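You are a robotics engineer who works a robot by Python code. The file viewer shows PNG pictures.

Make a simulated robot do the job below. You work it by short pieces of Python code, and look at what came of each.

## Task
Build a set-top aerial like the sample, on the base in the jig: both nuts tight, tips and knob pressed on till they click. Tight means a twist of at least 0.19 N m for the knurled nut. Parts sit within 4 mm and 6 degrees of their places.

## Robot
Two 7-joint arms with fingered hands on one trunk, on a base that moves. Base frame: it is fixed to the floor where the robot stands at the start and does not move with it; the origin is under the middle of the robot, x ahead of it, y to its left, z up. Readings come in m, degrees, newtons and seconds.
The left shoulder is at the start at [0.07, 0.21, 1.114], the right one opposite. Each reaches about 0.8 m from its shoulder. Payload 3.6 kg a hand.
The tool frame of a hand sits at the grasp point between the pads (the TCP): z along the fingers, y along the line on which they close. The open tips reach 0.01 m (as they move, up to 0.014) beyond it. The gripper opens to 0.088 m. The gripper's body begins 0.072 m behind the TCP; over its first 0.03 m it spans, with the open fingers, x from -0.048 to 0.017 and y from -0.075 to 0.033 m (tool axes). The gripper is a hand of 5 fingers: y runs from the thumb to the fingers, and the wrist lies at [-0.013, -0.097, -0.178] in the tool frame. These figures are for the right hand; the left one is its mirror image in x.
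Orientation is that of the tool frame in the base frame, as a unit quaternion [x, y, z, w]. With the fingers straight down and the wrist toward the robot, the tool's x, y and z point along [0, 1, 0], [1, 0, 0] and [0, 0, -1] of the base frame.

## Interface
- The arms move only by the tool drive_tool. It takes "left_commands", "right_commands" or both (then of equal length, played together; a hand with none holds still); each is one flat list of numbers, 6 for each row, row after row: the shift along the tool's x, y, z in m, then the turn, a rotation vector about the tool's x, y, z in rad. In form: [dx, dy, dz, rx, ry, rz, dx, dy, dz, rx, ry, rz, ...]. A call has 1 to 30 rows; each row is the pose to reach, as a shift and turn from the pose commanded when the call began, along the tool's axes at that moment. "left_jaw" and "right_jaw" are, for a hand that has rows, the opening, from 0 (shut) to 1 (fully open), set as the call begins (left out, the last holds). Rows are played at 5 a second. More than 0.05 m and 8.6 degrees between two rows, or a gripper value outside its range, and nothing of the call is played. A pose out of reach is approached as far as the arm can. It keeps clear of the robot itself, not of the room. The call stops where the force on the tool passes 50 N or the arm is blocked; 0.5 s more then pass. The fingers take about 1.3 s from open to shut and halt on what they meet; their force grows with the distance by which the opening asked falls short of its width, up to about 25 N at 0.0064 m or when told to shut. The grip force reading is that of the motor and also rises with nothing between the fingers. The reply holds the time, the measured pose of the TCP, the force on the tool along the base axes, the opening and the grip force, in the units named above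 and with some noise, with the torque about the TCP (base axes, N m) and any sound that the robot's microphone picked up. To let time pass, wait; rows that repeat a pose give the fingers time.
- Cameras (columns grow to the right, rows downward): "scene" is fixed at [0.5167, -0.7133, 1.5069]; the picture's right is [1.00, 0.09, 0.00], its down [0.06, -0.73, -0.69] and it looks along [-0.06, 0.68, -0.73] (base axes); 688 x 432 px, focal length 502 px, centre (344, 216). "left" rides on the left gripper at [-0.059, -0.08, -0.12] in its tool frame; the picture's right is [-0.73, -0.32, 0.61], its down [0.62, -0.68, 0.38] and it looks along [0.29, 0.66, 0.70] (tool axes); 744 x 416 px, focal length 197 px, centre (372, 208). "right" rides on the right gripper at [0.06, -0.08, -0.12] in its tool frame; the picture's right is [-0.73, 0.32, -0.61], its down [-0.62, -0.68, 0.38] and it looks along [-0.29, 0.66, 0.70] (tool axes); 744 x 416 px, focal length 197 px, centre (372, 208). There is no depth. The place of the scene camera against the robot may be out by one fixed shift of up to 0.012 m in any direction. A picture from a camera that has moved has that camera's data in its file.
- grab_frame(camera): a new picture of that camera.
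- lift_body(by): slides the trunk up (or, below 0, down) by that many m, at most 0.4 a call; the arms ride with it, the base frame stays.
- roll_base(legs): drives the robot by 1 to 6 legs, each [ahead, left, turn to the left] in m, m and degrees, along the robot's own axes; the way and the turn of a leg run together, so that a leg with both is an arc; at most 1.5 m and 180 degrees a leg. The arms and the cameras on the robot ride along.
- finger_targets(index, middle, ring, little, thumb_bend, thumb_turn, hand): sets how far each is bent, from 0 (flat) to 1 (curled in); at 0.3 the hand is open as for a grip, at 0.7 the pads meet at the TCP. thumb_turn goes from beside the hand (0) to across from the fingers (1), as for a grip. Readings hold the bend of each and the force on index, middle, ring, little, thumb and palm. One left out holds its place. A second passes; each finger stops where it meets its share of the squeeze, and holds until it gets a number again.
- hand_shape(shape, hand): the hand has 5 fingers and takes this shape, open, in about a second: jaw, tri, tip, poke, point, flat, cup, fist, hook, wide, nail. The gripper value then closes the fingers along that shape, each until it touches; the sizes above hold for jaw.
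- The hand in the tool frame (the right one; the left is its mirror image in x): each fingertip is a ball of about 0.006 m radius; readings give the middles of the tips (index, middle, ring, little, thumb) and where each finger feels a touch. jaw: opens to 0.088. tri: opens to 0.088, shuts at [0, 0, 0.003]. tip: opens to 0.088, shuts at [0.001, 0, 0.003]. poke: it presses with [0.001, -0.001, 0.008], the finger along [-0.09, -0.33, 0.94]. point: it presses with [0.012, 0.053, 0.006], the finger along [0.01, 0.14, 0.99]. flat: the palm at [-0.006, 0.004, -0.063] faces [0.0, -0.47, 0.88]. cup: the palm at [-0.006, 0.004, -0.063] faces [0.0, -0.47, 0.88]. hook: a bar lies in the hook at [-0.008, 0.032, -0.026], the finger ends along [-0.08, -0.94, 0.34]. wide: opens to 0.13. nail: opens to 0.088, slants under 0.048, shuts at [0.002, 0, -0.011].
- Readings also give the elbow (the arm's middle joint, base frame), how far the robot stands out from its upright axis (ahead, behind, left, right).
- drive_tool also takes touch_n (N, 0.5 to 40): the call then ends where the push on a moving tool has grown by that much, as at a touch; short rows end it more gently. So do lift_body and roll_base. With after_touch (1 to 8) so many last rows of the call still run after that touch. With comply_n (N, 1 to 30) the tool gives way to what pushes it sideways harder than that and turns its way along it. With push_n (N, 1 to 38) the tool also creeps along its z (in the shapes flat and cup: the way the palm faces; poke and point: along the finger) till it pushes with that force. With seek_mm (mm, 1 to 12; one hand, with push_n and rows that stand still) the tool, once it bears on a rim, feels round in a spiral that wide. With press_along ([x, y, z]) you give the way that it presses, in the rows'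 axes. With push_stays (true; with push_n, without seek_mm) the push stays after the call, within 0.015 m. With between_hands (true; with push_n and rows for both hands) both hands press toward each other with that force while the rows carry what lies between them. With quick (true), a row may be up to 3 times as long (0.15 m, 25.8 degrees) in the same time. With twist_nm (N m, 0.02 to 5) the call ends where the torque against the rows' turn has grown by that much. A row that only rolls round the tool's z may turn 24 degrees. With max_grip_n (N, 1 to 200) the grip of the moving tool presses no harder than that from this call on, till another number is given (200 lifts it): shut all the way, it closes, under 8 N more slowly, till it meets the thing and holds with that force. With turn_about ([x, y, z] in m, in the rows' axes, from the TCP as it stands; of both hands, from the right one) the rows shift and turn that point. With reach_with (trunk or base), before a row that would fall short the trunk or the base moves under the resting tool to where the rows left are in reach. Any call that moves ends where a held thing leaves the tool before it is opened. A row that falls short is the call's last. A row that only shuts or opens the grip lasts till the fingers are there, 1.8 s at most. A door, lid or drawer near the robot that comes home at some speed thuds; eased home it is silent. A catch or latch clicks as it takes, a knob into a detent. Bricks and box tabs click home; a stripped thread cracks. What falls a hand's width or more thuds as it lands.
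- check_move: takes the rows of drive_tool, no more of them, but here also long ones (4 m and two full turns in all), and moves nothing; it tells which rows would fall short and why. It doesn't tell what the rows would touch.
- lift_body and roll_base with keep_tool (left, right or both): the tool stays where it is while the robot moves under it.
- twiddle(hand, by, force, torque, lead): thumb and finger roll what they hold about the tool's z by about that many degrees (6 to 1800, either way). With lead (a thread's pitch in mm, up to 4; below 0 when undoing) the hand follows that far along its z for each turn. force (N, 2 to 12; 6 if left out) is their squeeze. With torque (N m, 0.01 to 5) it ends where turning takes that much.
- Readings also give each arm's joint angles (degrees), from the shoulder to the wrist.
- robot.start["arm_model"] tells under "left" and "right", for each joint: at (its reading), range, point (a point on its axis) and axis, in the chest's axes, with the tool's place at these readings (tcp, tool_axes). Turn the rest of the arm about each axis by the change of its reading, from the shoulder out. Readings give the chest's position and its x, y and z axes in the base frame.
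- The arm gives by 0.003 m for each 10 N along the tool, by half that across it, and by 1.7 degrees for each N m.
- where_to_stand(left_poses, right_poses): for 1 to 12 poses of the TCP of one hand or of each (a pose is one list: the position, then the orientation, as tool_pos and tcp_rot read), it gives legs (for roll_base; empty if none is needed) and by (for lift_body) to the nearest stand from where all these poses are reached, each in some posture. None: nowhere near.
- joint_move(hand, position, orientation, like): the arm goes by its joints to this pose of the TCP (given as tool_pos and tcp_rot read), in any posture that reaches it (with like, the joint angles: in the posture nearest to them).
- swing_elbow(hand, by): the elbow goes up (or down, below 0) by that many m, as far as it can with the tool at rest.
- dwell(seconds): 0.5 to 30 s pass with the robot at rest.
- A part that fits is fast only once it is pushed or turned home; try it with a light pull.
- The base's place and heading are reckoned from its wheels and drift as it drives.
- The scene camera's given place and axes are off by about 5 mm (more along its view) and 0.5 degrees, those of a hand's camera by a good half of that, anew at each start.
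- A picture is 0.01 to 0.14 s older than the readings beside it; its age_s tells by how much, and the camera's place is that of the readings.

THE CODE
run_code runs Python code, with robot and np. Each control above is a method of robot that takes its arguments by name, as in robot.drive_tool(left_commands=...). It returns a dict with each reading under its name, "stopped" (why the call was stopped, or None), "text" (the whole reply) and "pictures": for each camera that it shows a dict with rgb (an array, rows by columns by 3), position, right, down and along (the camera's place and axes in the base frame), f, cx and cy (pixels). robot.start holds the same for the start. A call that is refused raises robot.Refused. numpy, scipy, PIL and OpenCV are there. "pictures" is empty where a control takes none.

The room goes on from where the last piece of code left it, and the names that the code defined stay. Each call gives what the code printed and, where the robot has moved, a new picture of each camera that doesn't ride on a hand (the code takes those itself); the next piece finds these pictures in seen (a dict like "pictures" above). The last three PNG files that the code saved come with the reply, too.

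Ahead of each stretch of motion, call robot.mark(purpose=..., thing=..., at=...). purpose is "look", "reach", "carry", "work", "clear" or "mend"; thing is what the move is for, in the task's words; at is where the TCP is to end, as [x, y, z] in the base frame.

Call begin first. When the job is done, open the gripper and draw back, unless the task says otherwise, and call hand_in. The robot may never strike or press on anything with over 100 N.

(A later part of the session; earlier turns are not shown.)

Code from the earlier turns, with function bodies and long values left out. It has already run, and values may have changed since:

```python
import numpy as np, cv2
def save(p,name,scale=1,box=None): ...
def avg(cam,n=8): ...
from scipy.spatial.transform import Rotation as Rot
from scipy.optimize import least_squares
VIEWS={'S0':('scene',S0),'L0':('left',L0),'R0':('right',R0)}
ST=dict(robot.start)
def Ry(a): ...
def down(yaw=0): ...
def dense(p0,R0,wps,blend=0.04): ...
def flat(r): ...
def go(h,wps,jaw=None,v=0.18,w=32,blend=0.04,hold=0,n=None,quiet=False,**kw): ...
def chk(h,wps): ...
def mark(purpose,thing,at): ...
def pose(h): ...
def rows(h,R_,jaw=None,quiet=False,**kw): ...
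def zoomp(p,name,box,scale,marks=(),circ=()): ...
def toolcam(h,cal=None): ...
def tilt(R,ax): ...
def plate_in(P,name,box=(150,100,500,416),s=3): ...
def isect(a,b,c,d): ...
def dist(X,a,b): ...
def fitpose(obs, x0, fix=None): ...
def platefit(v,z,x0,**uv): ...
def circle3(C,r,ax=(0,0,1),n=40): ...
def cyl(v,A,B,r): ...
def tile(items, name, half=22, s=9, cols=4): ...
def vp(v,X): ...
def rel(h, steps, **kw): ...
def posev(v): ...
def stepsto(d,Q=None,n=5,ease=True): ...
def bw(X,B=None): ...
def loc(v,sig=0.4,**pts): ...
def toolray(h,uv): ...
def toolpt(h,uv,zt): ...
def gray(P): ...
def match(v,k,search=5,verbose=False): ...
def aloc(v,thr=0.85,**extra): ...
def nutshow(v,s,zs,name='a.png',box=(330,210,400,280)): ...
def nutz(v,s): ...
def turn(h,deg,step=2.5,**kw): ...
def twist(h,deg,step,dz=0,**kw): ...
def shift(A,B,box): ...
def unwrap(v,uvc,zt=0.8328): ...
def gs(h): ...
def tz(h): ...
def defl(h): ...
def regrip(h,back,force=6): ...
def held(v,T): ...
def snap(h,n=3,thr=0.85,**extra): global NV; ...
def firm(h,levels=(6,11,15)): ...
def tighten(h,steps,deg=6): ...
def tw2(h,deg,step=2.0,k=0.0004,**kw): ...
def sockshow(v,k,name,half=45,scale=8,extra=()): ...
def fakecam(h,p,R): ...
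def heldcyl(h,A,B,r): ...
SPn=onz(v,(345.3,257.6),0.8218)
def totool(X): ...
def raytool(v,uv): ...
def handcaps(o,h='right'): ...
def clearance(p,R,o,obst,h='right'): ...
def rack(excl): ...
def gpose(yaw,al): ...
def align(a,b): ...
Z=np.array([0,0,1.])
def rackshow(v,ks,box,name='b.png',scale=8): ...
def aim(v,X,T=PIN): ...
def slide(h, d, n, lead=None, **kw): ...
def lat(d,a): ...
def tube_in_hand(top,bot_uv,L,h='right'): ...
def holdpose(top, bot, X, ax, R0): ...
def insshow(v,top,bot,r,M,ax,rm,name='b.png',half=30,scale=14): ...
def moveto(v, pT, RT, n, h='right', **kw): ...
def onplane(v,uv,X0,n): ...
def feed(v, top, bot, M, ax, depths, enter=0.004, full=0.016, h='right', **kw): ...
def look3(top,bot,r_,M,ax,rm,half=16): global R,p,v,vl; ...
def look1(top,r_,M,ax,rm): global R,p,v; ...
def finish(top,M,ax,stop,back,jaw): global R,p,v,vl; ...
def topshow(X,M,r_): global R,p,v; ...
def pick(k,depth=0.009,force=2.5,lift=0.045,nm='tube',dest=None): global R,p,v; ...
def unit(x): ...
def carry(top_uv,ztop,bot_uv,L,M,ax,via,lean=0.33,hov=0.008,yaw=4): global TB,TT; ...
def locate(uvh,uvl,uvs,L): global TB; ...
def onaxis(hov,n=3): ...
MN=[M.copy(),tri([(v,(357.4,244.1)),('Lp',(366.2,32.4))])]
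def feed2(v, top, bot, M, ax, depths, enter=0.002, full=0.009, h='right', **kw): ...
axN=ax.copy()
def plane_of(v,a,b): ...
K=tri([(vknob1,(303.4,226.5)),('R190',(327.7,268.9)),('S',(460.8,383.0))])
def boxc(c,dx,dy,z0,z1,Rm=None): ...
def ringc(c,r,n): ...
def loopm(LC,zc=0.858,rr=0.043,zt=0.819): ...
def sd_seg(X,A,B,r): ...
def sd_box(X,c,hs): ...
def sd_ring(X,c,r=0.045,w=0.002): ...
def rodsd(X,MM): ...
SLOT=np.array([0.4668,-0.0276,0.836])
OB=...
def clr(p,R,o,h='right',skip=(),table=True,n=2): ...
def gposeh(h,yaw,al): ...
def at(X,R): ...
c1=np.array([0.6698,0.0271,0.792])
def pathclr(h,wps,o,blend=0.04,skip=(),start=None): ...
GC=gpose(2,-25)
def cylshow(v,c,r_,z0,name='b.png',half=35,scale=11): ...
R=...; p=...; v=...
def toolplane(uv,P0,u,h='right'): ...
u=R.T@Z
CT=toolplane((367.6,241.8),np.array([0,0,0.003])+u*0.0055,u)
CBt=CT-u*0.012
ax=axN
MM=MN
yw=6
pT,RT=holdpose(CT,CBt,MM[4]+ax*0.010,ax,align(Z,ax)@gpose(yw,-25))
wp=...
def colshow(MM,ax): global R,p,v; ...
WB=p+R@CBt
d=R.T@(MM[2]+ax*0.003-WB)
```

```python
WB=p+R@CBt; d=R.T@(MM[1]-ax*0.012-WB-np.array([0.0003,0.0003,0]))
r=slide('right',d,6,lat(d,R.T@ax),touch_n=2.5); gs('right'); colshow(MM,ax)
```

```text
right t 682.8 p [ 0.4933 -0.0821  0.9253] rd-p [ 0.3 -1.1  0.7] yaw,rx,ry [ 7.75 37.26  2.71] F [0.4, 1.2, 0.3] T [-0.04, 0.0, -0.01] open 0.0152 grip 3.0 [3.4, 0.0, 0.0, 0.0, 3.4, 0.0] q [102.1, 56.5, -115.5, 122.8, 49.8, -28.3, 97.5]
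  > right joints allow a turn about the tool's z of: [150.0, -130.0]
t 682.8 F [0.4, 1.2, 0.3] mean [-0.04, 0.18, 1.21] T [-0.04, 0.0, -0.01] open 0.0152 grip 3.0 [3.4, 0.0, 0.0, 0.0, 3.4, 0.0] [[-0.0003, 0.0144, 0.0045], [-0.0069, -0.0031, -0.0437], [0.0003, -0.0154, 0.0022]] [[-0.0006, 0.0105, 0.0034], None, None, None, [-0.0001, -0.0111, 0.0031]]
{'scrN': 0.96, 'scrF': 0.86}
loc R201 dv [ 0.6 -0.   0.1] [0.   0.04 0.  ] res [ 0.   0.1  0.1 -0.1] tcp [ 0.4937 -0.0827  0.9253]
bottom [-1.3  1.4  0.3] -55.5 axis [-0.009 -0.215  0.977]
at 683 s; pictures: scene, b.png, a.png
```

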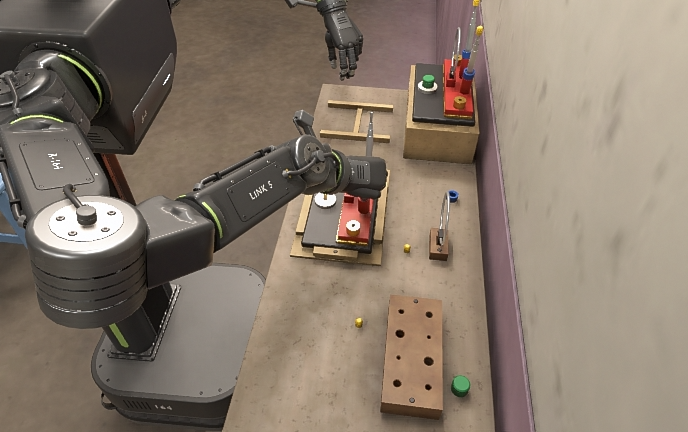

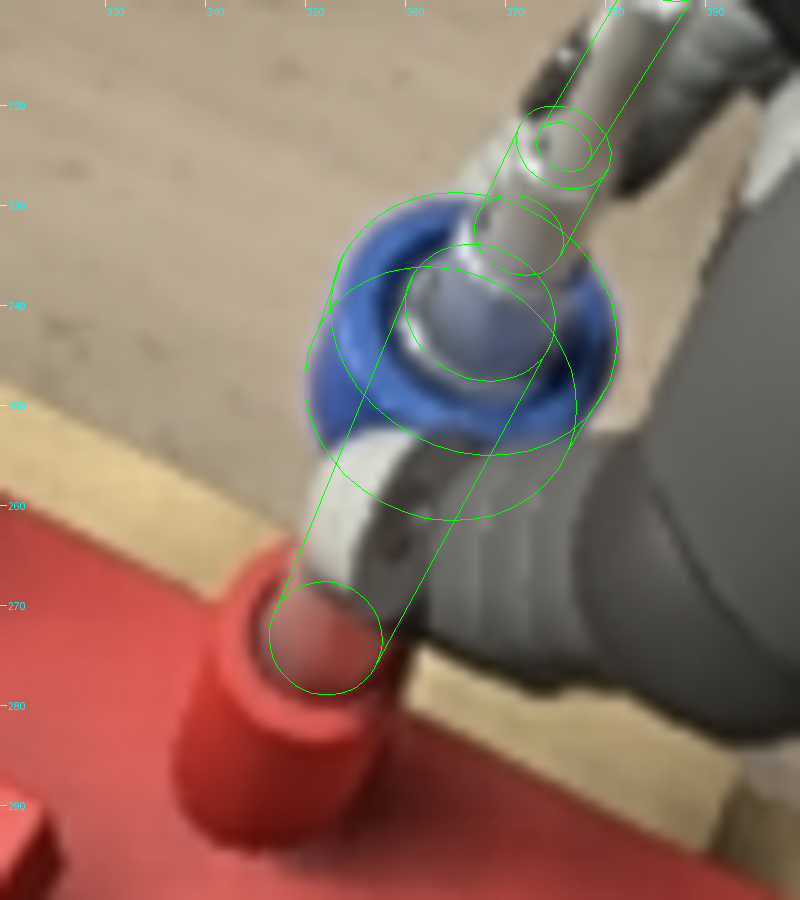

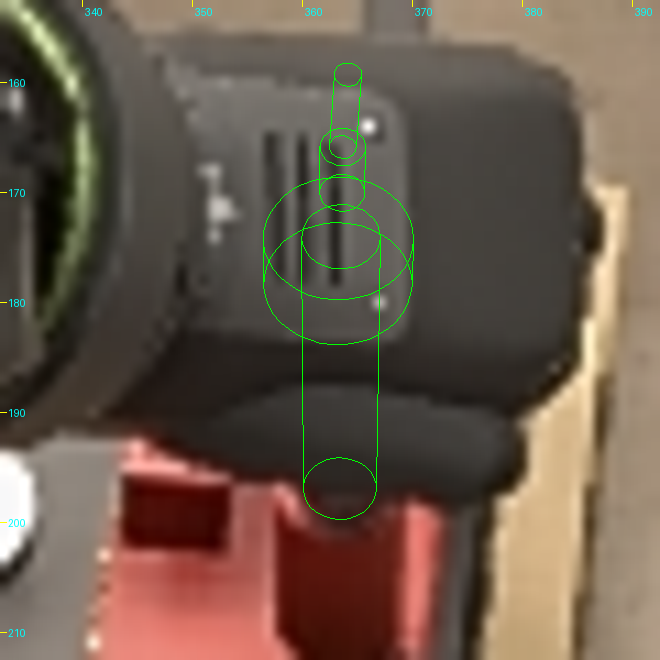

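```python
WB=p+R@CBt; d=R.T@(MM[0]+ax*0.006-WB)
r=slide('right',d,6,quiet=True); print(ST['right_wrist_force'])
a=R.T@(-ax); r=rows('right',[list(a*k)+[0,0,0] for k in (0.003,0.006,0.008)],touch_n=2.5); gs('right'); colshow(MM,ax)
```

```text
[-1.1, 0.2, 0.4]
right t 685.7 p [ 0.495  -0.0697  0.8695] rd-p [1.7 0.5 1.8] yaw,rx,ry [ 7.15 37.33  2.38] F [-1.0, -0.3, 1.8] T [0.0, 0.01, -0.01] open 0.0153 grip 2.8 [3.4, 0.0, 0.1, 0.1, 3.8, 0.1] q [91.1, 53.1, -112.9, 119.4, 35.2, -28.1, 106.3]
STOPPED stopped in row 3 (right hand): the force on the tool changed by as much as was asked; the commanded pose now lies on the row's line, as far along as the tool got
  > right joints allow a turn about the tool's z of: [160.0, -140.0]
  > stopped in row 3 (right hand): the force on the tool changed by as much as was asked; the commanded pose now lies on the row's line, as far along as the tool got
t 685.7 F [-1.0, -0.3, 1.8] mean [-0.04, 0.18, 1.21] T [0.0, 0.01, -0.01] open 0.0153 grip 2.8 [3.4, 0.0, 0.1, 0.1, 3.8, 0.1] [[0.0002, 0.0132, 0.0047], [-0.0069, -0.0031, -0.0437], [0.0009, -0.017, 0.003]] [[-0.0002, 0.0098, 0.0044], None, None, None, [0.0005, -0.0115, 0.0032]]
{'scrN': 0.98}
loc R202 dv [ 0.9 -0.7  0.3] [ 0.03  0.02 -0.03] res [ 0.1 -0.1] tcp [ 0.4961 -0.0702  0.8698]
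bottom [0.5 1.6 0.4] -112.4 axis [-0.01  -0.216  0.976]
at 686 s; pictures: scene, b.png, a.png
```

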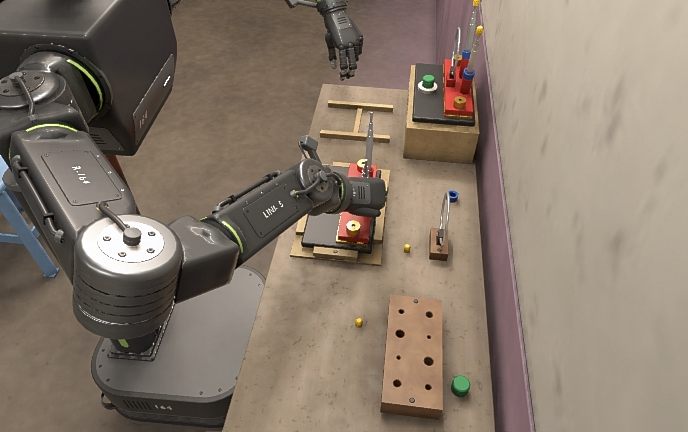

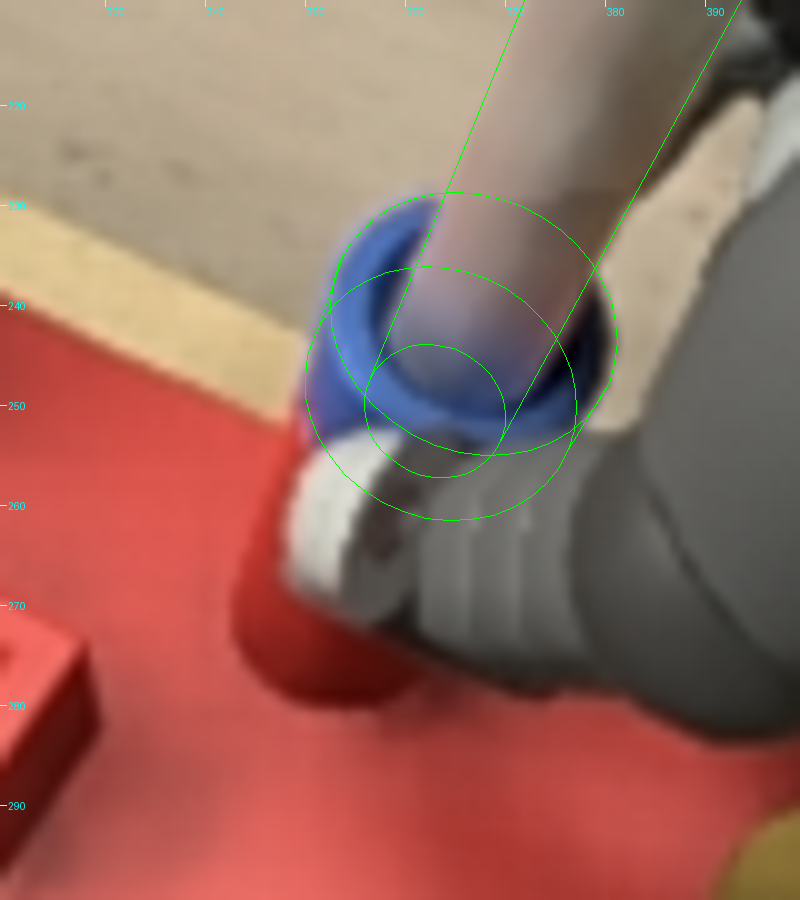

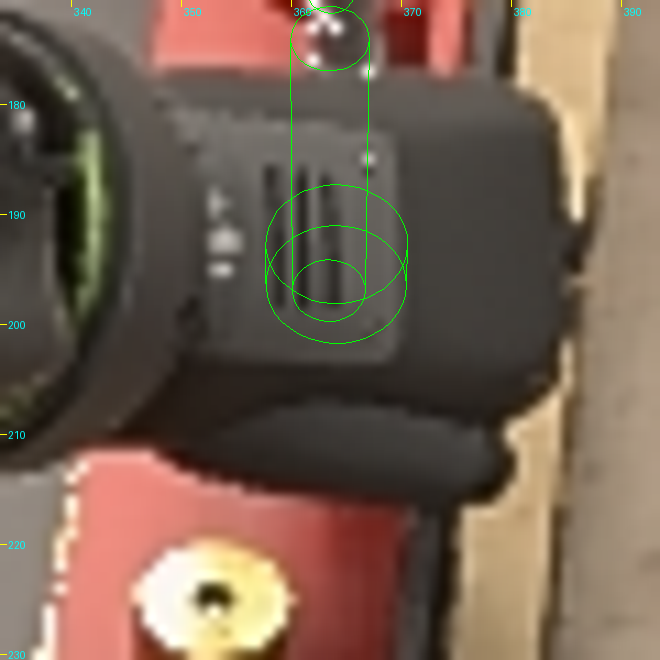

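```python
import inspect
print(pose('right'))
print(OB.keys())
```

```text
(array([ 0.495 , -0.0697,  0.8695]), array([[-0.0995,  0.9945, -0.033 ],
       [ 0.7889,  0.099 ,  0.6064],
       [ 0.6064,  0.0343, -0.7945]]))
dict_keys(['wall', 'ring', 'holder', 'rack', 'ped', 'sbase', 'srod', 'rodF', 'rodN', 'brk', 'slot', 'nutF', 'nutN'])
at 686 s; pictures: none, as the robot has not moved
```

```python
VIEWS['S']=('scene',avg('scene',4)); save(VIEWS['S'][1],'a.png',2)
v=snap('right',3); save(VIEWS[v][1],'b.png',2)
gs('right')
```

```text
{'scrN': 0.98}
loc R203 dv [ 0.9 -0.7  0.3] [ 0.03  0.02 -0.03] res [ 0.1 -0.1] tcp [ 0.4961 -0.0702  0.8698]
t 685.7 F [-1.0, -0.3, 1.8] mean [-0.04, 0.18, 1.21] T [0.0, 0.01, -0.01] open 0.0153 grip 2.8 [3.4, 0.0, 0.1, 0.1, 3.8, 0.1] [[0.0002, 0.0132, 0.0047], [-0.0069, -0.0031, -0.0437], [0.0009, -0.017, 0.003]] [[-0.0002, 0.0098, 0.0044], None, None, None, [0.0005, -0.0115, 0.0032]]
at 686 s; pictures: a.png, b.png
```

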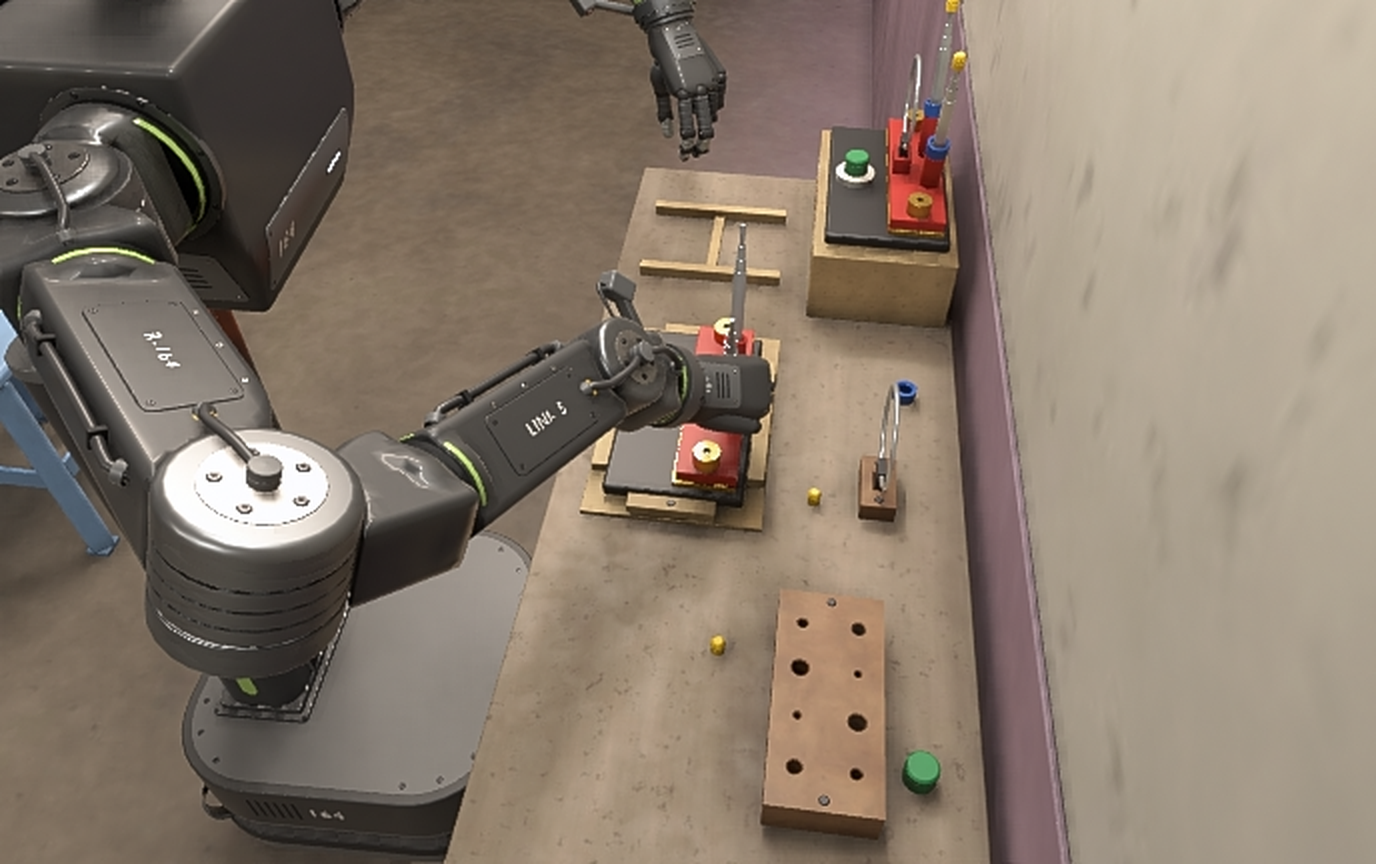

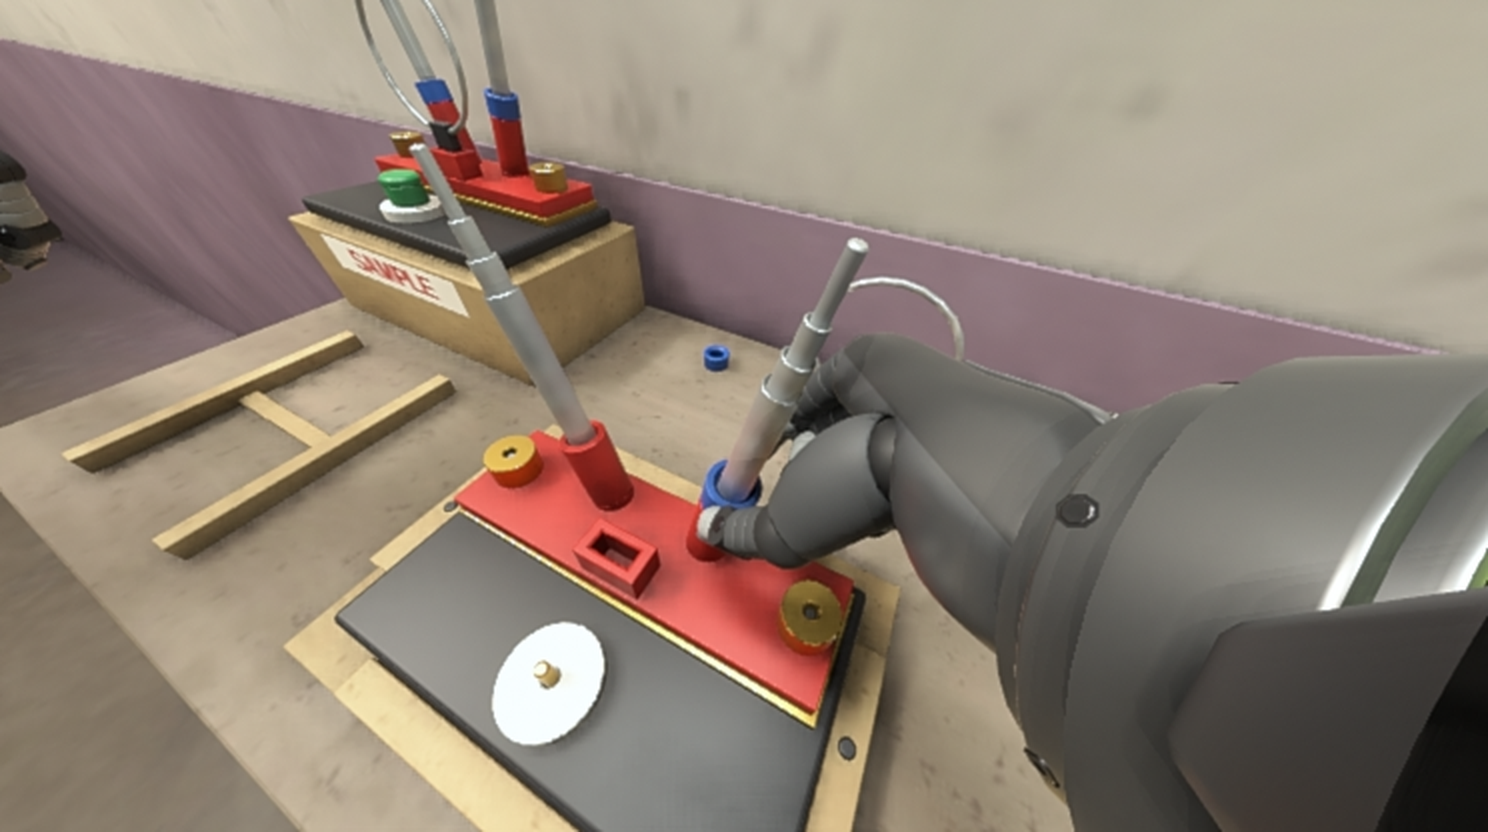

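```python
am=robot.start['arm_model']
def fk(h,q):
    m=am[h]; C=np.array(ST['chest axes']).T; c0=np.array(ST['chest position'])
    R=np.eye(3); t=np.zeros(3); pts=[]; axs=[]
    for i in range(7):
        P=R@np.array(m['point'][i])+t; a=R@np.array(m['axis'][i]); a/=np.linalg.norm(a)
        pts.append(c0+C@P); axs.append(C@a)
        Q=Rot.from_rotvec(a*np.radians(q[i]-m['at'][i])).as_matrix(); R=Q@R; t=Q@(t-P)+P
    return c0+C@(R@np.array(m['tcp'])+t), C@R@np.array(m['tool_axes']).T, np.array(pts), np.array(axs)
def ikstep(h,q,p,R,it=30):
    q=np.array(q,float); lo,hi=np.array(am[h]['range']).T
    for _ in range(it):
        p0,R0,P,A=fk(h,q); e=np.r_[p-p0,0.2*Rot.from_matrix(R@R0.T).as_rotvec()]
        if np.linalg.norm(e)<1e-4: break
        J=np.vstack([np.cross(A,p0-P).T,0.2*A.T]); dq=J.T@np.linalg.solve(J@J.T+1e-5*np.eye(6),e)
        q=np.clip(q+np.degrees(dq),lo,hi)
    return q
def armclr(h,q):
    p,R,P,A=fk(h,q); out=[]
    for a,b,r_,nm in [(P[3],P[5],0.045,'fore'),(P[5],P[6],0.038,'wrist'),(P[6],p+R@np.array([-0.013 if h=='right' else 0.013,-0.06,-0.125]),0.034,'w2')]:
        X=a+(b-a)*np.linspace(0,1,25)[:,None]
        for k,f_ in OB.items(): out.append((round(float((f_(X)-r_).min()*1000)),k,nm))
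    return sorted(out)
def simpath(h,wps,o,blend=0.04,skip=(),q0=None,start=None):
    q=np.array(ST[h+'_joint angles'] if q0 is None else q0,float); p0,R0=pose(h) if start is None else start
    X,Q=dense(p0,R0,wps,blend); best={}
    for i in list(range(0,len(X),10))+[len(X)-1]:
        q=ikstep(h,q,X[i],Q[i].as_matrix())
        for d,k,nm in armclr(h,q)[:3]+clr(X[i],Q[i].as_matrix(),o,h,skip,n=3):
            if (k,nm) not in best or d<best[k,nm][0]: best[k,nm]=(d,k,nm,i)
    print(sorted(best.values())[:6]); print('q',np.round(q),'elbow',np.round(fk(h,q)[2][3],3)); return q
for h in ('left','right'):
    p,R,P,A=fk(h,ST[h+'_joint angles']); print(h,p,pose(h)[0],P[3],P[5],P[6])
c1=np.array(c1); print(c1,K,SPn,SLOT)
p,R=pose('right'); pr=p-R[:,2]*0.06
Rr=gpose(-15,-15)
simpath('right',[(pr,R),((0.52,-0.13,1.02),gpose(0,-20)),((0.63,0.0,1.0),Rr),(at((c1[0],c1[1],0.787),Rr),Rr)],0.035)
for yw,al in [(8,-22),(0,-22),(-10,-22),(-20,-22),(-10,-15),(-30,-15),(-30,-25)]:
    Rl=down(yw)@Ry(al)
    print(yw,al,Rl[:,2].round(2)); simpath('left',[((0.56,0.13,1.0),down(-20)@Ry(-10)),(at((c1[0],c1[1],0.787),Rl)-Rl[:,2]*0.12,Rl),(at((c1[0],c1[1],0.787),Rl),Rl)],0.035); print('   end',clr(at((c1[0],c1[1],0.787),Rl),Rl,0.035,'left',n=4))
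```

```text
left [0.4165 0.2631 0.9212] [0.4197 0.2598 0.9193] [0.1303 0.5145 1.123 ] [0.371  0.3497 1.0989] [0.39   0.3226 1.055 ]
right [ 0.4936 -0.0678  0.8723] [ 0.495  -0.0697  0.8695] [ 0.2751 -0.437   1.1047] [ 0.4039 -0.195   1.0025] [ 0.4356 -0.1651  0.9687]
[0.6698 0.0271 0.792 ] [ 0.6578 -0.3743  0.7957] [ 0.4197 -0.0253  0.8218] [ 0.4668 -0.0276  0.836 ]
[(-3, 'rodN', 'fore', 800), (5.0, 'rodN', 'mid', 0), (9.0, 'rodN', 'th', 40), (15.0, 'ring', 'palm', 790), (22, 'rodF', 'fore', 800), (22.0, 'table', '', 800)]
q [  90.    0. -127.   57.   67.  -40.  101.] elbow [ 0.376 -0.186  1.095]
8 -22 [ 0.05 -0.37 -0.93]
[(18.0, 'sbase', 'palm', 490), (20.0, 'table', '', 600), (22.0, 'sbase', 'lit', 450), (24.0, 'ped', 'palm', 550), (28.0, 'ped', 'lit', 510), (28.0, 'wall', 'idx', 590)]
q [  87.   15. -118.   66.   58.  -31.   95.] elbow [0.371 0.27  1.081]
   end [(20.0, 'table', ''), (28.0, 'wall', 'idx'), (30.0, 'ped', 'palm'), (40.0, 'sbase', 'palm')]
0 -22 [ 0.   -0.37 -0.93]
[(19.0, 'sbase', 'palm', 480), (20.0, 'table', '', 600), (23.0, 'sbase', 'lit', 440), (23, 'sbase', 'wrist', 560), (24.0, 'ped', 'palm', 550), (24, 'sbase', 'fore', 600)]
q [  87.   16. -119.   63.   70.  -25.   77.] elbow [0.37  0.272 1.08 ]
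   end [(20.0, 'table', ''), (26.0, 'wall', 'idx'), (28.0, 'ped', 'palm'), (31.0, 'sbase', 'palm')]
-10 -22 [-0.07 -0.37 -0.93]
[(12, 'sbase', 'wrist', 590), (14, 'sbase', 'fore', 600), (15.0, 'sbase', 'palm', 540), (17, 'sbase', 'w2', 560), (20.0, 'table', '', 600), (21.0, 'ped', 'palm', 600)]
q [  84.   16. -115.   58.   92.  -23.   44.] elbow [0.368 0.274 1.069]
   end [(20.0, 'sbase', 'palm'), (20.0, 'table', ''), (21.0, 'ped', 'palm'), (26.0, 'wall', 'idx')]
-20 -22 [-0.13 -0.35 -0.93]
[(3, 'sbase', 'wrist', 600), (7.0, 'wall', 'palm', 440), (8, 'sbase', 'fore', 600), (9, 'sbase', 'w2', 580), (10.0, 'sbase', 'palm', 540), (16.0, 'ped', 'palm', 600)]
q [  79.   16. -105.   51.  109.  -29.   12.] elbow [0.366 0.27  1.048]
   end [(11.0, 'sbase', 'palm'), (16.0, 'ped', 'palm'), (17.0, 'wall', 'palm'), (20.0, 'table', '')]
-10 -15 [-0.04 -0.25 -0.97]
[(22.0, 'table', '', 600), (23.0, 'wall', 'idx', 450), (30, 'sbase', 'wrist', 590), (32, 'sbase', 'fore', 600), (33.0, 'sbase', 'palm', 550), (34, 'sbase', 'w2', 580)]
q [  87.   14. -118.   59.   83.  -27.   53.] elbow [0.372 0.261 1.081]
   end [(22.0, 'table', ''), (26.0, 'wall', 'idx'), (35.0, 'ped', 'palm'), (36.0, 'sbase', 'palm')]
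-30 -15 [-0.13 -0.22 -0.97]
[(2.0, 'wall', 'palm', 430), (13, 'sbase', 'wrist', 600), (18, 'sbase', 'fore', 600), (19, 'sbase', 'w2', 590), (21.0, 'sbase', 'palm', 590), (22.0, 'table', '', 600)]
q [  79.   13. -103.   46.  111.  -35.   -3.] elbow [0.368 0.255 1.048]
   end [(12.0, 'wall', 'palm'), (21.0, 'sbase', 'palm'), (22.0, 'table', ''), (27.0, 'ped', 'palm')]
-30 -25 [-0.21 -0.37 -0.91]
[(-14, 'srod', 'fore', 410), (-11.0, 'wall', 'palm', 440), (-10, 'sbase', 'wrist', 600), (-8, 'srod', 'wrist', 400), (-3, 'sbase', 'w2', 580), (-2.0, 'sbase', 'palm', 600)]
q [ 75.  11. -94.  35. 123. -41. -17.] elbow [0.365 0.243 1.028]
   end [(-2.0, 'sbase', 'palm'), (7.0, 'wall', 'palm'), (8.0, 'ped', 'palm'), (18.0, 'table', '')]
at 686 s; pictures: none, as the robot has not moved
```

```python
res=[]
for yw in range(-90,111,10):
    for al in (-10,-5,0,5,10,15,20):
        R_=gpose(yw,al); c=clr(at((K[0],K[1],0.790),R_),R_,0.035,n=2); res.append((c[0][0],yw,al,c))
for x in sorted(res,reverse=True)[:14]: print(x)
print()
for yw in (-60,-30,0,30,45,60,75,90):
    for al in (0,8):
        R_=gpose(yw,al); print(yw,al,clr(at((SPn[0],SPn[1],0.818),R_),R_,0.035,n=3))
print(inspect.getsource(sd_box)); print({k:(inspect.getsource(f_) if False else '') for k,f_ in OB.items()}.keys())
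for X in [(0.64,-0.3745,0.80),(0.658,-0.3745,0.80),(0.70,-0.3745,0.80)]: print(X,OB['rack'](np.array([X])),OB['wall'](np.array([X])))
c=vp('S',K); zoomp(VIEWS['S'][1],'a.png',(int(c[0]-45),int(c[1]-35),int(c[0]+45),int(c[1]+35)),10,[],cyl('S',K,[K[0],K[1],0.78],0.0125))
```

```text
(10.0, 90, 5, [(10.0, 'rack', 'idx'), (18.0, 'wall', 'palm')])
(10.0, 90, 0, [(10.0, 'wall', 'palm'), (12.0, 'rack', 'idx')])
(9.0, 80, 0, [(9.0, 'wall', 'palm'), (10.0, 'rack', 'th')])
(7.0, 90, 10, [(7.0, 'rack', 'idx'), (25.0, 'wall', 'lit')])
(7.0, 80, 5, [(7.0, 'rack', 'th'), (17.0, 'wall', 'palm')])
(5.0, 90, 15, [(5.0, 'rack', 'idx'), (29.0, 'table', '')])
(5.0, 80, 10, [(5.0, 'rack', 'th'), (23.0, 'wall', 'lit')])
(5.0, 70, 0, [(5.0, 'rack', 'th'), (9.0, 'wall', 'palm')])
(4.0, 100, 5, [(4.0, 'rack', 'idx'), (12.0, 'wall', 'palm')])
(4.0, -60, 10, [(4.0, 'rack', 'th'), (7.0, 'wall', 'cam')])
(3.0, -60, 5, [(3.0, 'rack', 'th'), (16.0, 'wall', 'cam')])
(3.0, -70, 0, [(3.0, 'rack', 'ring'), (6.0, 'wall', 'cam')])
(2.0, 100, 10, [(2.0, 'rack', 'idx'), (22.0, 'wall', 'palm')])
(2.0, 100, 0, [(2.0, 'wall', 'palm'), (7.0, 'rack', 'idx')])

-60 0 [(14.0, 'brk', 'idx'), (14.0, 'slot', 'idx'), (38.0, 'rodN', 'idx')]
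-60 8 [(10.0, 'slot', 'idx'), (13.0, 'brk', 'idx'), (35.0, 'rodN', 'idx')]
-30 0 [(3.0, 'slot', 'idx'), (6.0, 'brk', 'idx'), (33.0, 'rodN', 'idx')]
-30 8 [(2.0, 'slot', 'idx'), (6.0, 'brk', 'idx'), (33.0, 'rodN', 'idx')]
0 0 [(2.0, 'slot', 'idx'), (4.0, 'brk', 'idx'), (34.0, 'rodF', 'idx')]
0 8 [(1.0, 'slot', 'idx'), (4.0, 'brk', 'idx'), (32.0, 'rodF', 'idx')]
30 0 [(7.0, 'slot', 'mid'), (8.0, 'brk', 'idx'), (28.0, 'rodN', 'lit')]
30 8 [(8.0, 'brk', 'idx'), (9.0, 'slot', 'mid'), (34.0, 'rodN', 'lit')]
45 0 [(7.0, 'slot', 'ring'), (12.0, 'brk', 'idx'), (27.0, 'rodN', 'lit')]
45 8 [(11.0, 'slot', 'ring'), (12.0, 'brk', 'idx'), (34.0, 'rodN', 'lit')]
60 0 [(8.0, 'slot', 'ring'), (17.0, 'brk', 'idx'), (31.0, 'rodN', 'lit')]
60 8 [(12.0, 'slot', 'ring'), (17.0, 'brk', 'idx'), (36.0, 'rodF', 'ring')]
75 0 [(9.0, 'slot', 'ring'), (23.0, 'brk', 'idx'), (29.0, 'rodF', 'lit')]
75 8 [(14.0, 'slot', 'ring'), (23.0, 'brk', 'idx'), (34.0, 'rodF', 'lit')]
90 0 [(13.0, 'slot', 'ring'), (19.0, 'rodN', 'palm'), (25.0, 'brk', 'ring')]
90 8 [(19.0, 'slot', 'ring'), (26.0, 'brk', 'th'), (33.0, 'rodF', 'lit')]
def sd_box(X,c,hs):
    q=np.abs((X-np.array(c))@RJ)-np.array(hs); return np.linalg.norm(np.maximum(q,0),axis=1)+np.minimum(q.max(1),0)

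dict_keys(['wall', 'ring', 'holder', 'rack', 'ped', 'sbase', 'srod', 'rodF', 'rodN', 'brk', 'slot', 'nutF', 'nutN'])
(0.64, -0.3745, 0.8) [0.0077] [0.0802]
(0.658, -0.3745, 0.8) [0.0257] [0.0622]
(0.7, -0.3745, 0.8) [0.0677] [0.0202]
at 686 s; pictures: a.png
```

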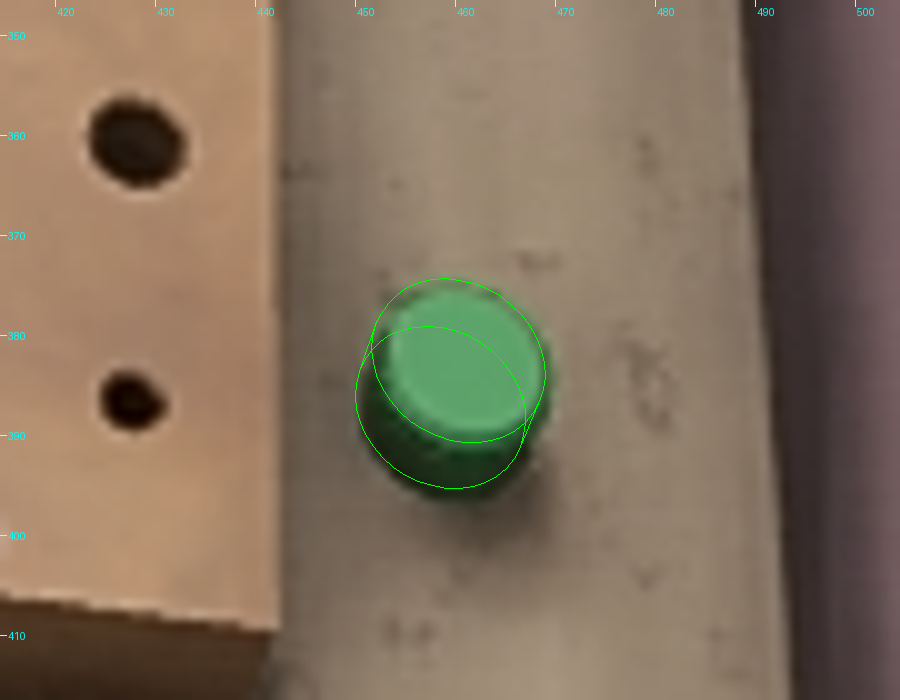

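```python
p,R=pose('right'); pr=p-R[:,2]*0.05
RK=gpose(85,3); hv=at((K[0],K[1],0.835),RK)
W=[((0.52,-0.19,0.925),gpose(25,-25)),((0.63,-0.34,0.90),gpose(75,0)),(hv,RK)]
simpath('right',[(pr,R)]+W+[(at((K[0],K[1],0.79),RK),RK)],0.035)
chk('right',[(pr,R)]+W+[(at((K[0],K[1],0.79),RK),RK)])
```

```text
[(5.0, 'rodN', 'mid', 0), (9.0, 'rodN', 'th', 50), (11.0, 'rack', 'th', 990), (14.0, 'wall', 'palm', 870), (29.0, 'table', '', 1000), (32.0, 'slot', 'th', 0)]
q [ -66.  -23. -147.    2. -164.  -81.  172.] elbow [-0.193 -0.074  1.022]
right right hand would fall short: row 4, 5 (row 4: joint 5, 6 at its end (1 is at the shoulder); short by 0.066 m and 9.0 degrees; no clear posture reaches the last pose from here; it does with the base 0.1 m ahead and 0.0 to the left and the trunk moved by -0.15; with reach_with the robot looks for a place from which the rows are in reach)
right fingertips at the last pose, as now bent (base frame): [[0.661, -0.361, 0.79], [0.664, -0.377, 0.838], [0.678, -0.38, 0.846], [0.686, -0.382, 0.851], [0.658, -0.391, 0.79]]
at 686 s; pictures: scene
```

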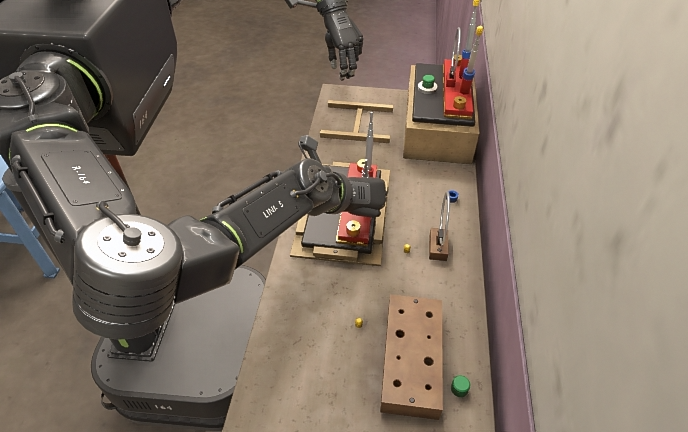

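```python
def ok(h,wps):
    p0,R0=pose(h); rows_=[np.r_[R0.T@(np.array(p)-p0),Rot.from_matrix(R0.T@R).as_rotvec()] for p,R in wps]
    return robot.check_move(**{h+'_commands':flat(rows_)})['text'].split('\n')[0][:150]
for yw,al in [(75,0),(70,0),(80,5),(85,10),(90,12),(-60,5),(-65,4),(-70,3),(-80,3),(-90,3)]:
    R_=gpose(yw,al); pk=at((K[0],K[1],0.79),R_)
    print(yw,al,clr(pk,R_,0.033,n=3),ok('right',[(pr,R),((0.52,-0.19,0.925),gpose(yw*0.3,-25)),(pk+[0,0,0.05],R_),(pk,R_)]))
```

```text
75 0 [(7.0, 'rack', 'th'), (9.0, 'wall', 'palm'), (28.0, 'table', '')] right hand would fall short: row 3, 4 (row 3: joint 6 at its end (1 is at the shoulder); short by 0.042 m and 10.0 degrees; no clear posture reaches t
70 0 [(5.0, 'rack', 'th'), (9.0, 'wall', 'palm'), (28.0, 'table', '')] right hand would fall short: row 3, 4 (row 3: joint 6 at its end (1 is at the shoulder); short by 0.032 m and 7.0 degrees; no clear posture reaches th
80 5 [(7.0, 'rack', 'th'), (17.0, 'wall', 'palm'), (29.0, 'table', '')] right hand would fall short: row 3, 4 (row 3: joint 6 at its end (1 is at the shoulder); short by 0.035 m and 9.0 degrees; no clear posture reaches th
85 10 [(8.0, 'rack', 'th'), (24.0, 'wall', 'lit'), (29.0, 'table', '')] right hand would fall short: row 3, 4 (row 3: joint 6 at its end (1 is at the shoulder); short by 0.028 m and 8.0 degrees; no clear posture reaches th
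90 12 [(6.0, 'rack', 'idx'), (27.0, 'wall', 'lit'), (29.0, 'table', '')] right hand would fall short: row 3, 4 (row 3: joint 6 at its end (1 is at the shoulder); short by 0.033 m and 10.0 degrees; no clear posture reaches t
-60 5 [(4.0, 'rack', 'th'), (16.0, 'wall', 'cam'), (29.0, 'table', '')] every row is in reach
-65 4 [(6.0, 'rack', 'th'), (8.0, 'wall', 'cam'), (29.0, 'table', '')] every row is in reach
-70 3 [(0.0, 'wall', 'cam'), (5.0, 'rack', 'ring'), (29.0, 'table', '')] every row is in reach
-80 3 [(-19.0, 'wall', 'cam'), (4.0, 'rack', 'ring'), (29.0, 'table', '')] every row is in reach
-90 3 [(-36.0, 'wall', 'cam'), (2.0, 'rack', 'ring'), (29.0, 'table', '')] right hand would fall short: row 4 (row 4: joint 6 at its end (1 is at the shoulder); short by 0.013 m and 0.0 degrees; the last pose is in reach with
at 686 s; pictures: scene
```

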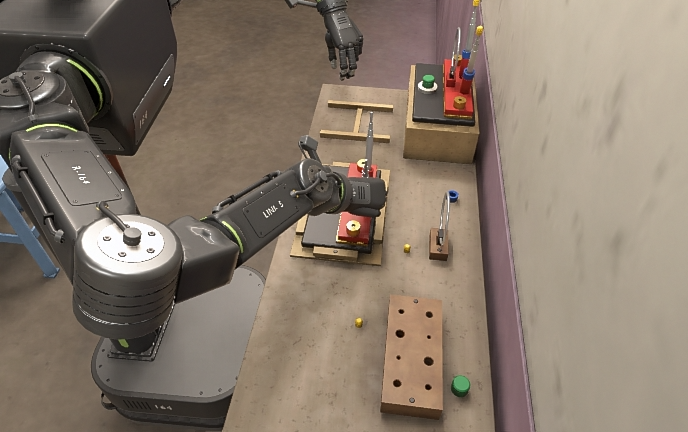

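```python
RK=gpose(-62,5); hv=at((K[0],K[1],0.835),RK)
W=[((0.53,-0.21,0.93),gpose(-10,-22)),((0.63,-0.35,0.89),gpose(-55,2)),(hv,RK)]
simpath('right',[(pr,R)]+W+[(at((K[0],K[1],0.79),RK),RK)],0.033)
print(ok('right',[(pr,R)]+W+[(at((K[0],K[1],0.79),RK),RK)]))
```

```text
[(4.0, 'rack', 'th', 970), (5.0, 'rodN', 'mid', 0), (8.0, 'rodN', 'th', 30), (12.0, 'wall', 'cam', 850), (29.0, 'table', '', 1000), (32.0, 'slot', 'th', 0)]
q [  90.   27. -128.   48.   76.  -64.   94.] elbow [ 0.353 -0.327  1.094]
every row is in reach
at 686 s; pictures: scene
```

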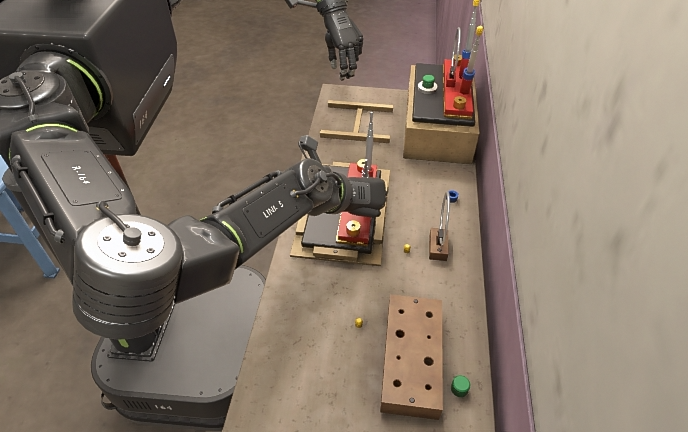

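```python
mark('clear','blue collar',pr)
r=rows('right',[[0]*6]*2+[[0,0,-z_,0,0,0] for z_ in (0.004,0.014,0.03,0.05)],jaw=0.033/0.088)
mark('reach','green knob',hv)
r=go('right',W)
v=snap('right',4); save(VIEWS[v][1],'a.png',2); cylshow(v,K,0.0125,0.78)
gs('right')
```

```text
right t 688.5 p [ 0.4983 -0.0997  0.9078] rd-p [-0.8  0.1  1.8] yaw,rx,ry [ 7.16 37.49  2.28] F [-0.6, 0.1, 0.5] T [0.02, 0.03, -0.04] open 0.03 grip 0.0 [0.0, 0.1, 0.0, 0.0, 0.0, 0.0] q [102.1, 58.3, -118.4, 121.3, 49.2, -25.0, 95.9]
  > right joints allow a turn about the tool's z of: [150.0, -130.0]
right t 692.0 p [ 0.6569 -0.3745  0.8396] rd-p [0.8 0.1 1.5] yaw,rx,ry [-61.8   -2.39   4.36] F [-0.2, 0.5, -0.2] T [-0.01, -0.02, -0.04] open 0.03 grip 0.1 [0.0, 0.0, 0.1, 0.1, 0.1, 0.0] q [95.7, 31.8, -123.7, 56.6, 72.2, -70.7, 93.9]
  > right joints allow a turn about the tool's z of: [20.0, -100.0]
{}
box (301, 218, 371, 288) 11
t 692.0 F [-0.2, 0.5, -0.2] mean [-0.04, 0.18, 1.21] T [-0.01, -0.02, -0.04] open 0.03 grip 0.1 [0.0, 0.0, 0.1, 0.1, 0.1, 0.0] [[0.0002, 0.0219, 0.004], [-0.0066, -0.0032, -0.04], [0.0007, -0.024, 0.0029]] [[-0.0002, 0.0098, 0.0044], None, None, None, [0.0005, -0.0115, 0.0032]]
at 692 s; pictures: scene, a.png, b.png
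```

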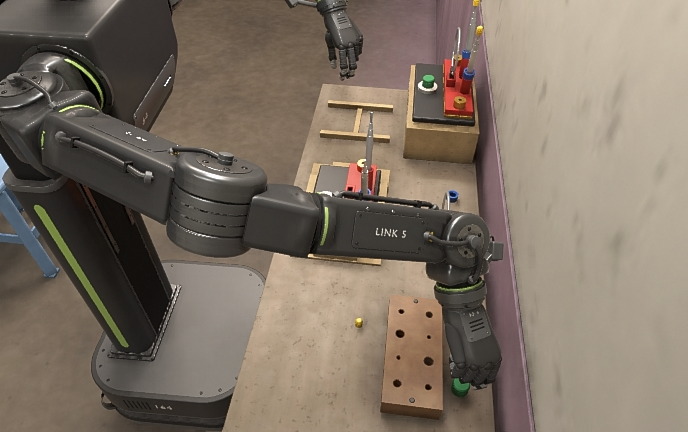

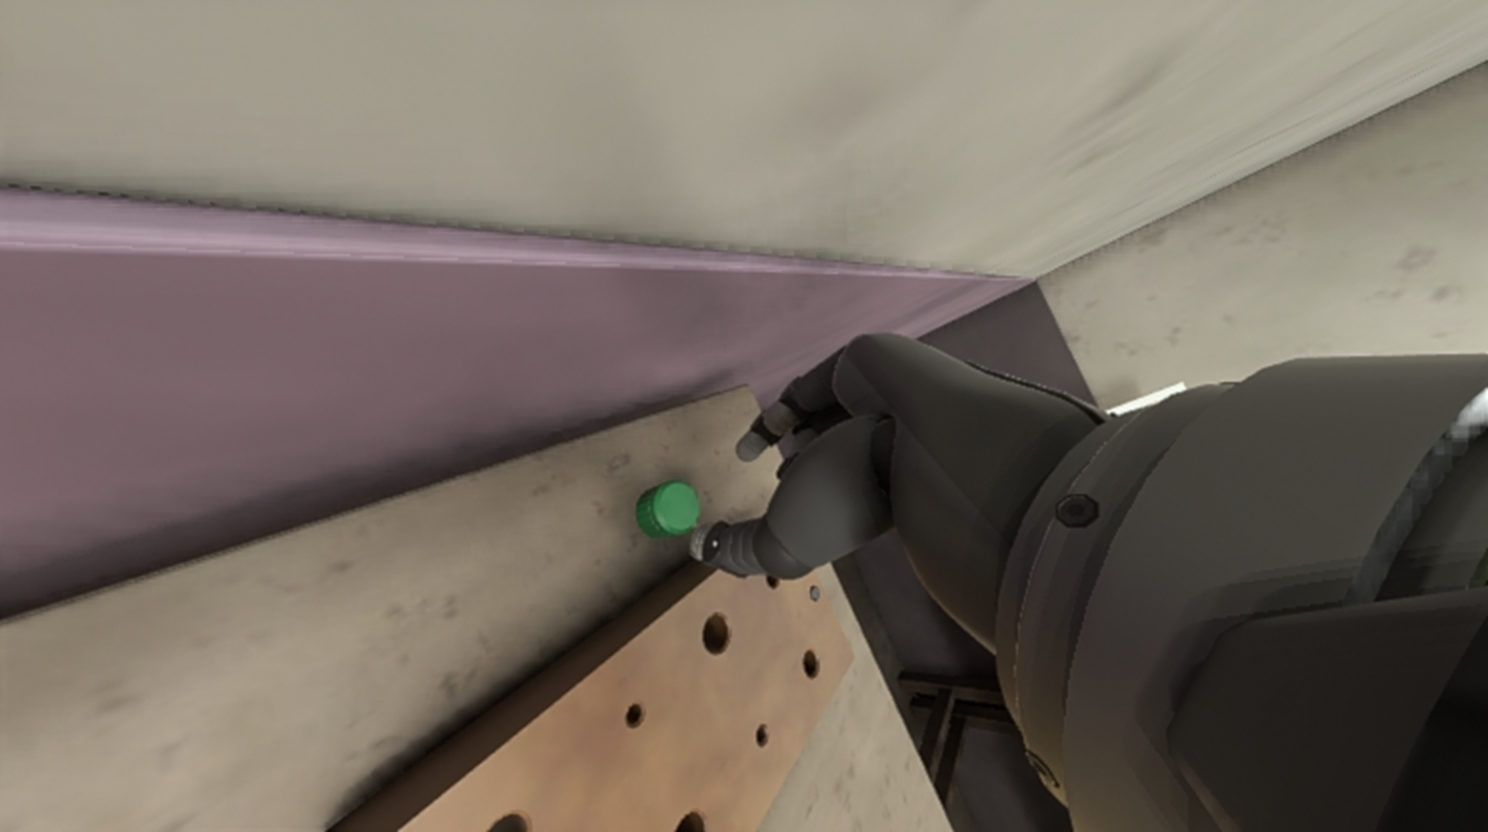

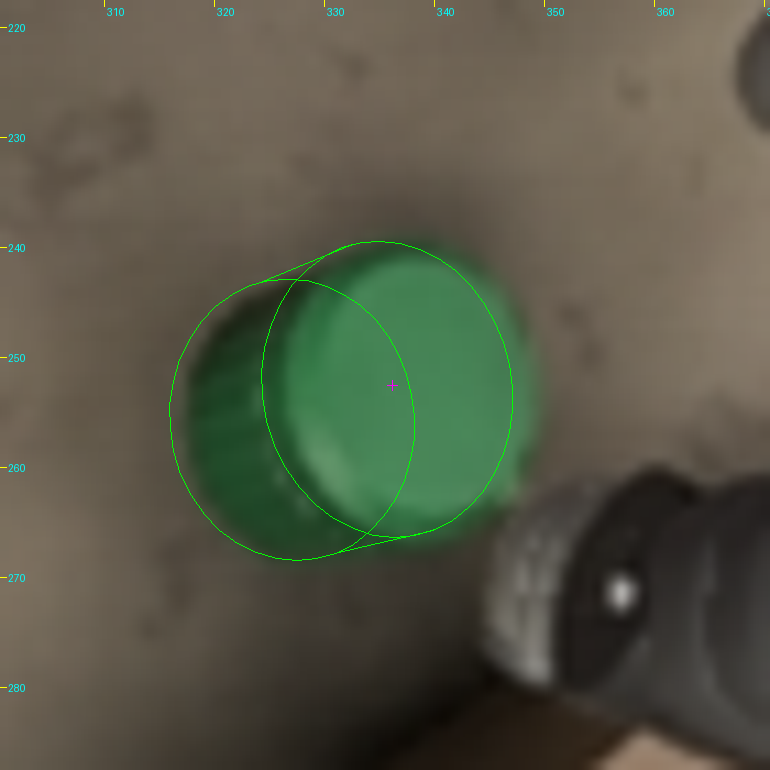

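```python
import cv2
def silfit(v,c,r0,h0,z0,key,half=30,ch=0.0,fix=(),thr=None,skipbox=None):
    P=VIEWS[v][1]; u=vp(v,c); x0,y0=int(u[0]-half),int(u[1]-half); s=6
    im=cv2.resize(P['rgb'][y0:y0+2*half,x0:x0+2*half].astype(np.float32),None,fx=s,fy=s,interpolation=cv2.INTER_CUBIC)
    g=key(im); t=thr if thr is not None else 0.5*(np.percentile(g,30)+np.percentile(g[g>np.percentile(g,90)],30))
    m=(g>t).astype(np.uint8); cs,_=cv2.findContours(m,cv2.RETR_EXTERNAL,cv2.CHAIN_APPROX_NONE); C=max(cs,key=len)[:,0,:]
    C=(C+0.5)/s+[x0,y0]; C=C[::4]
    if skipbox: C=C[~((C[:,0]>skipbox[0])&(C[:,1]>skipbox[1])&(C[:,0]<skipbox[2])&(C[:,1]<skipbox[3]))]
    def hull(x):
        pts=np.vstack([circle3([x[0],x[1],z0],x[2],Z),circle3([x[0],x[1],z0+x[3]-ch],x[2],Z),circle3([x[0],x[1],z0+x[3]],x[2]-ch,Z)])
        return cv2.convexHull(np.array(vp(v,pts),np.float32))
    def f_(x):
        H=hull(x); return np.r_[[cv2.pointPolygonTest(H,(float(a),float(b)),True) for a,b in C],[(x[2]-r0)*(1e5 if 'r' in fix else 1),(x[3]-h0)*(1e5 if 'h' in fix else 1)]]
    s_=least_squares(f_,[c[0],c[1],r0,h0],diff_step=None,x_scale=1e-3,loss='soft_l1',f_scale=0.4,jac=lambda x:np.array([(f_(x+e*1e-4)-f_(x-e*1e-4))/2e-4 for e in np.eye(4)]).T)
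    H=hull(s_.x)[:,0,:]; zoomp(P,'b.png',(x0,y0,x0+2*half,y0+2*half),11,C[::5],[np.vstack([H,H[:1]])]); print(np.round(s_.x,4),'rms',np.sqrt(np.mean(s_.fun**2)).round(2)); return s_.x
green=lambda im:(im[...,1]-im[...,0])/(im.sum(-1)+20)
x=silfit(v,K,0.0125,0.018,0.78,green,ch=0.0015,skipbox=(343,259,360,280),thr=0.07)
K2=np.array([x[0],x[1],0.78+x[3]]); print(aim(v,[x[0],x[1],0.790]))
```

```text
[ 0.6566 -0.3757  0.0125  0.0188] rms 0.42
[ 0.0038 -0.0001  0.0465]
at 692 s; pictures: b.png
```

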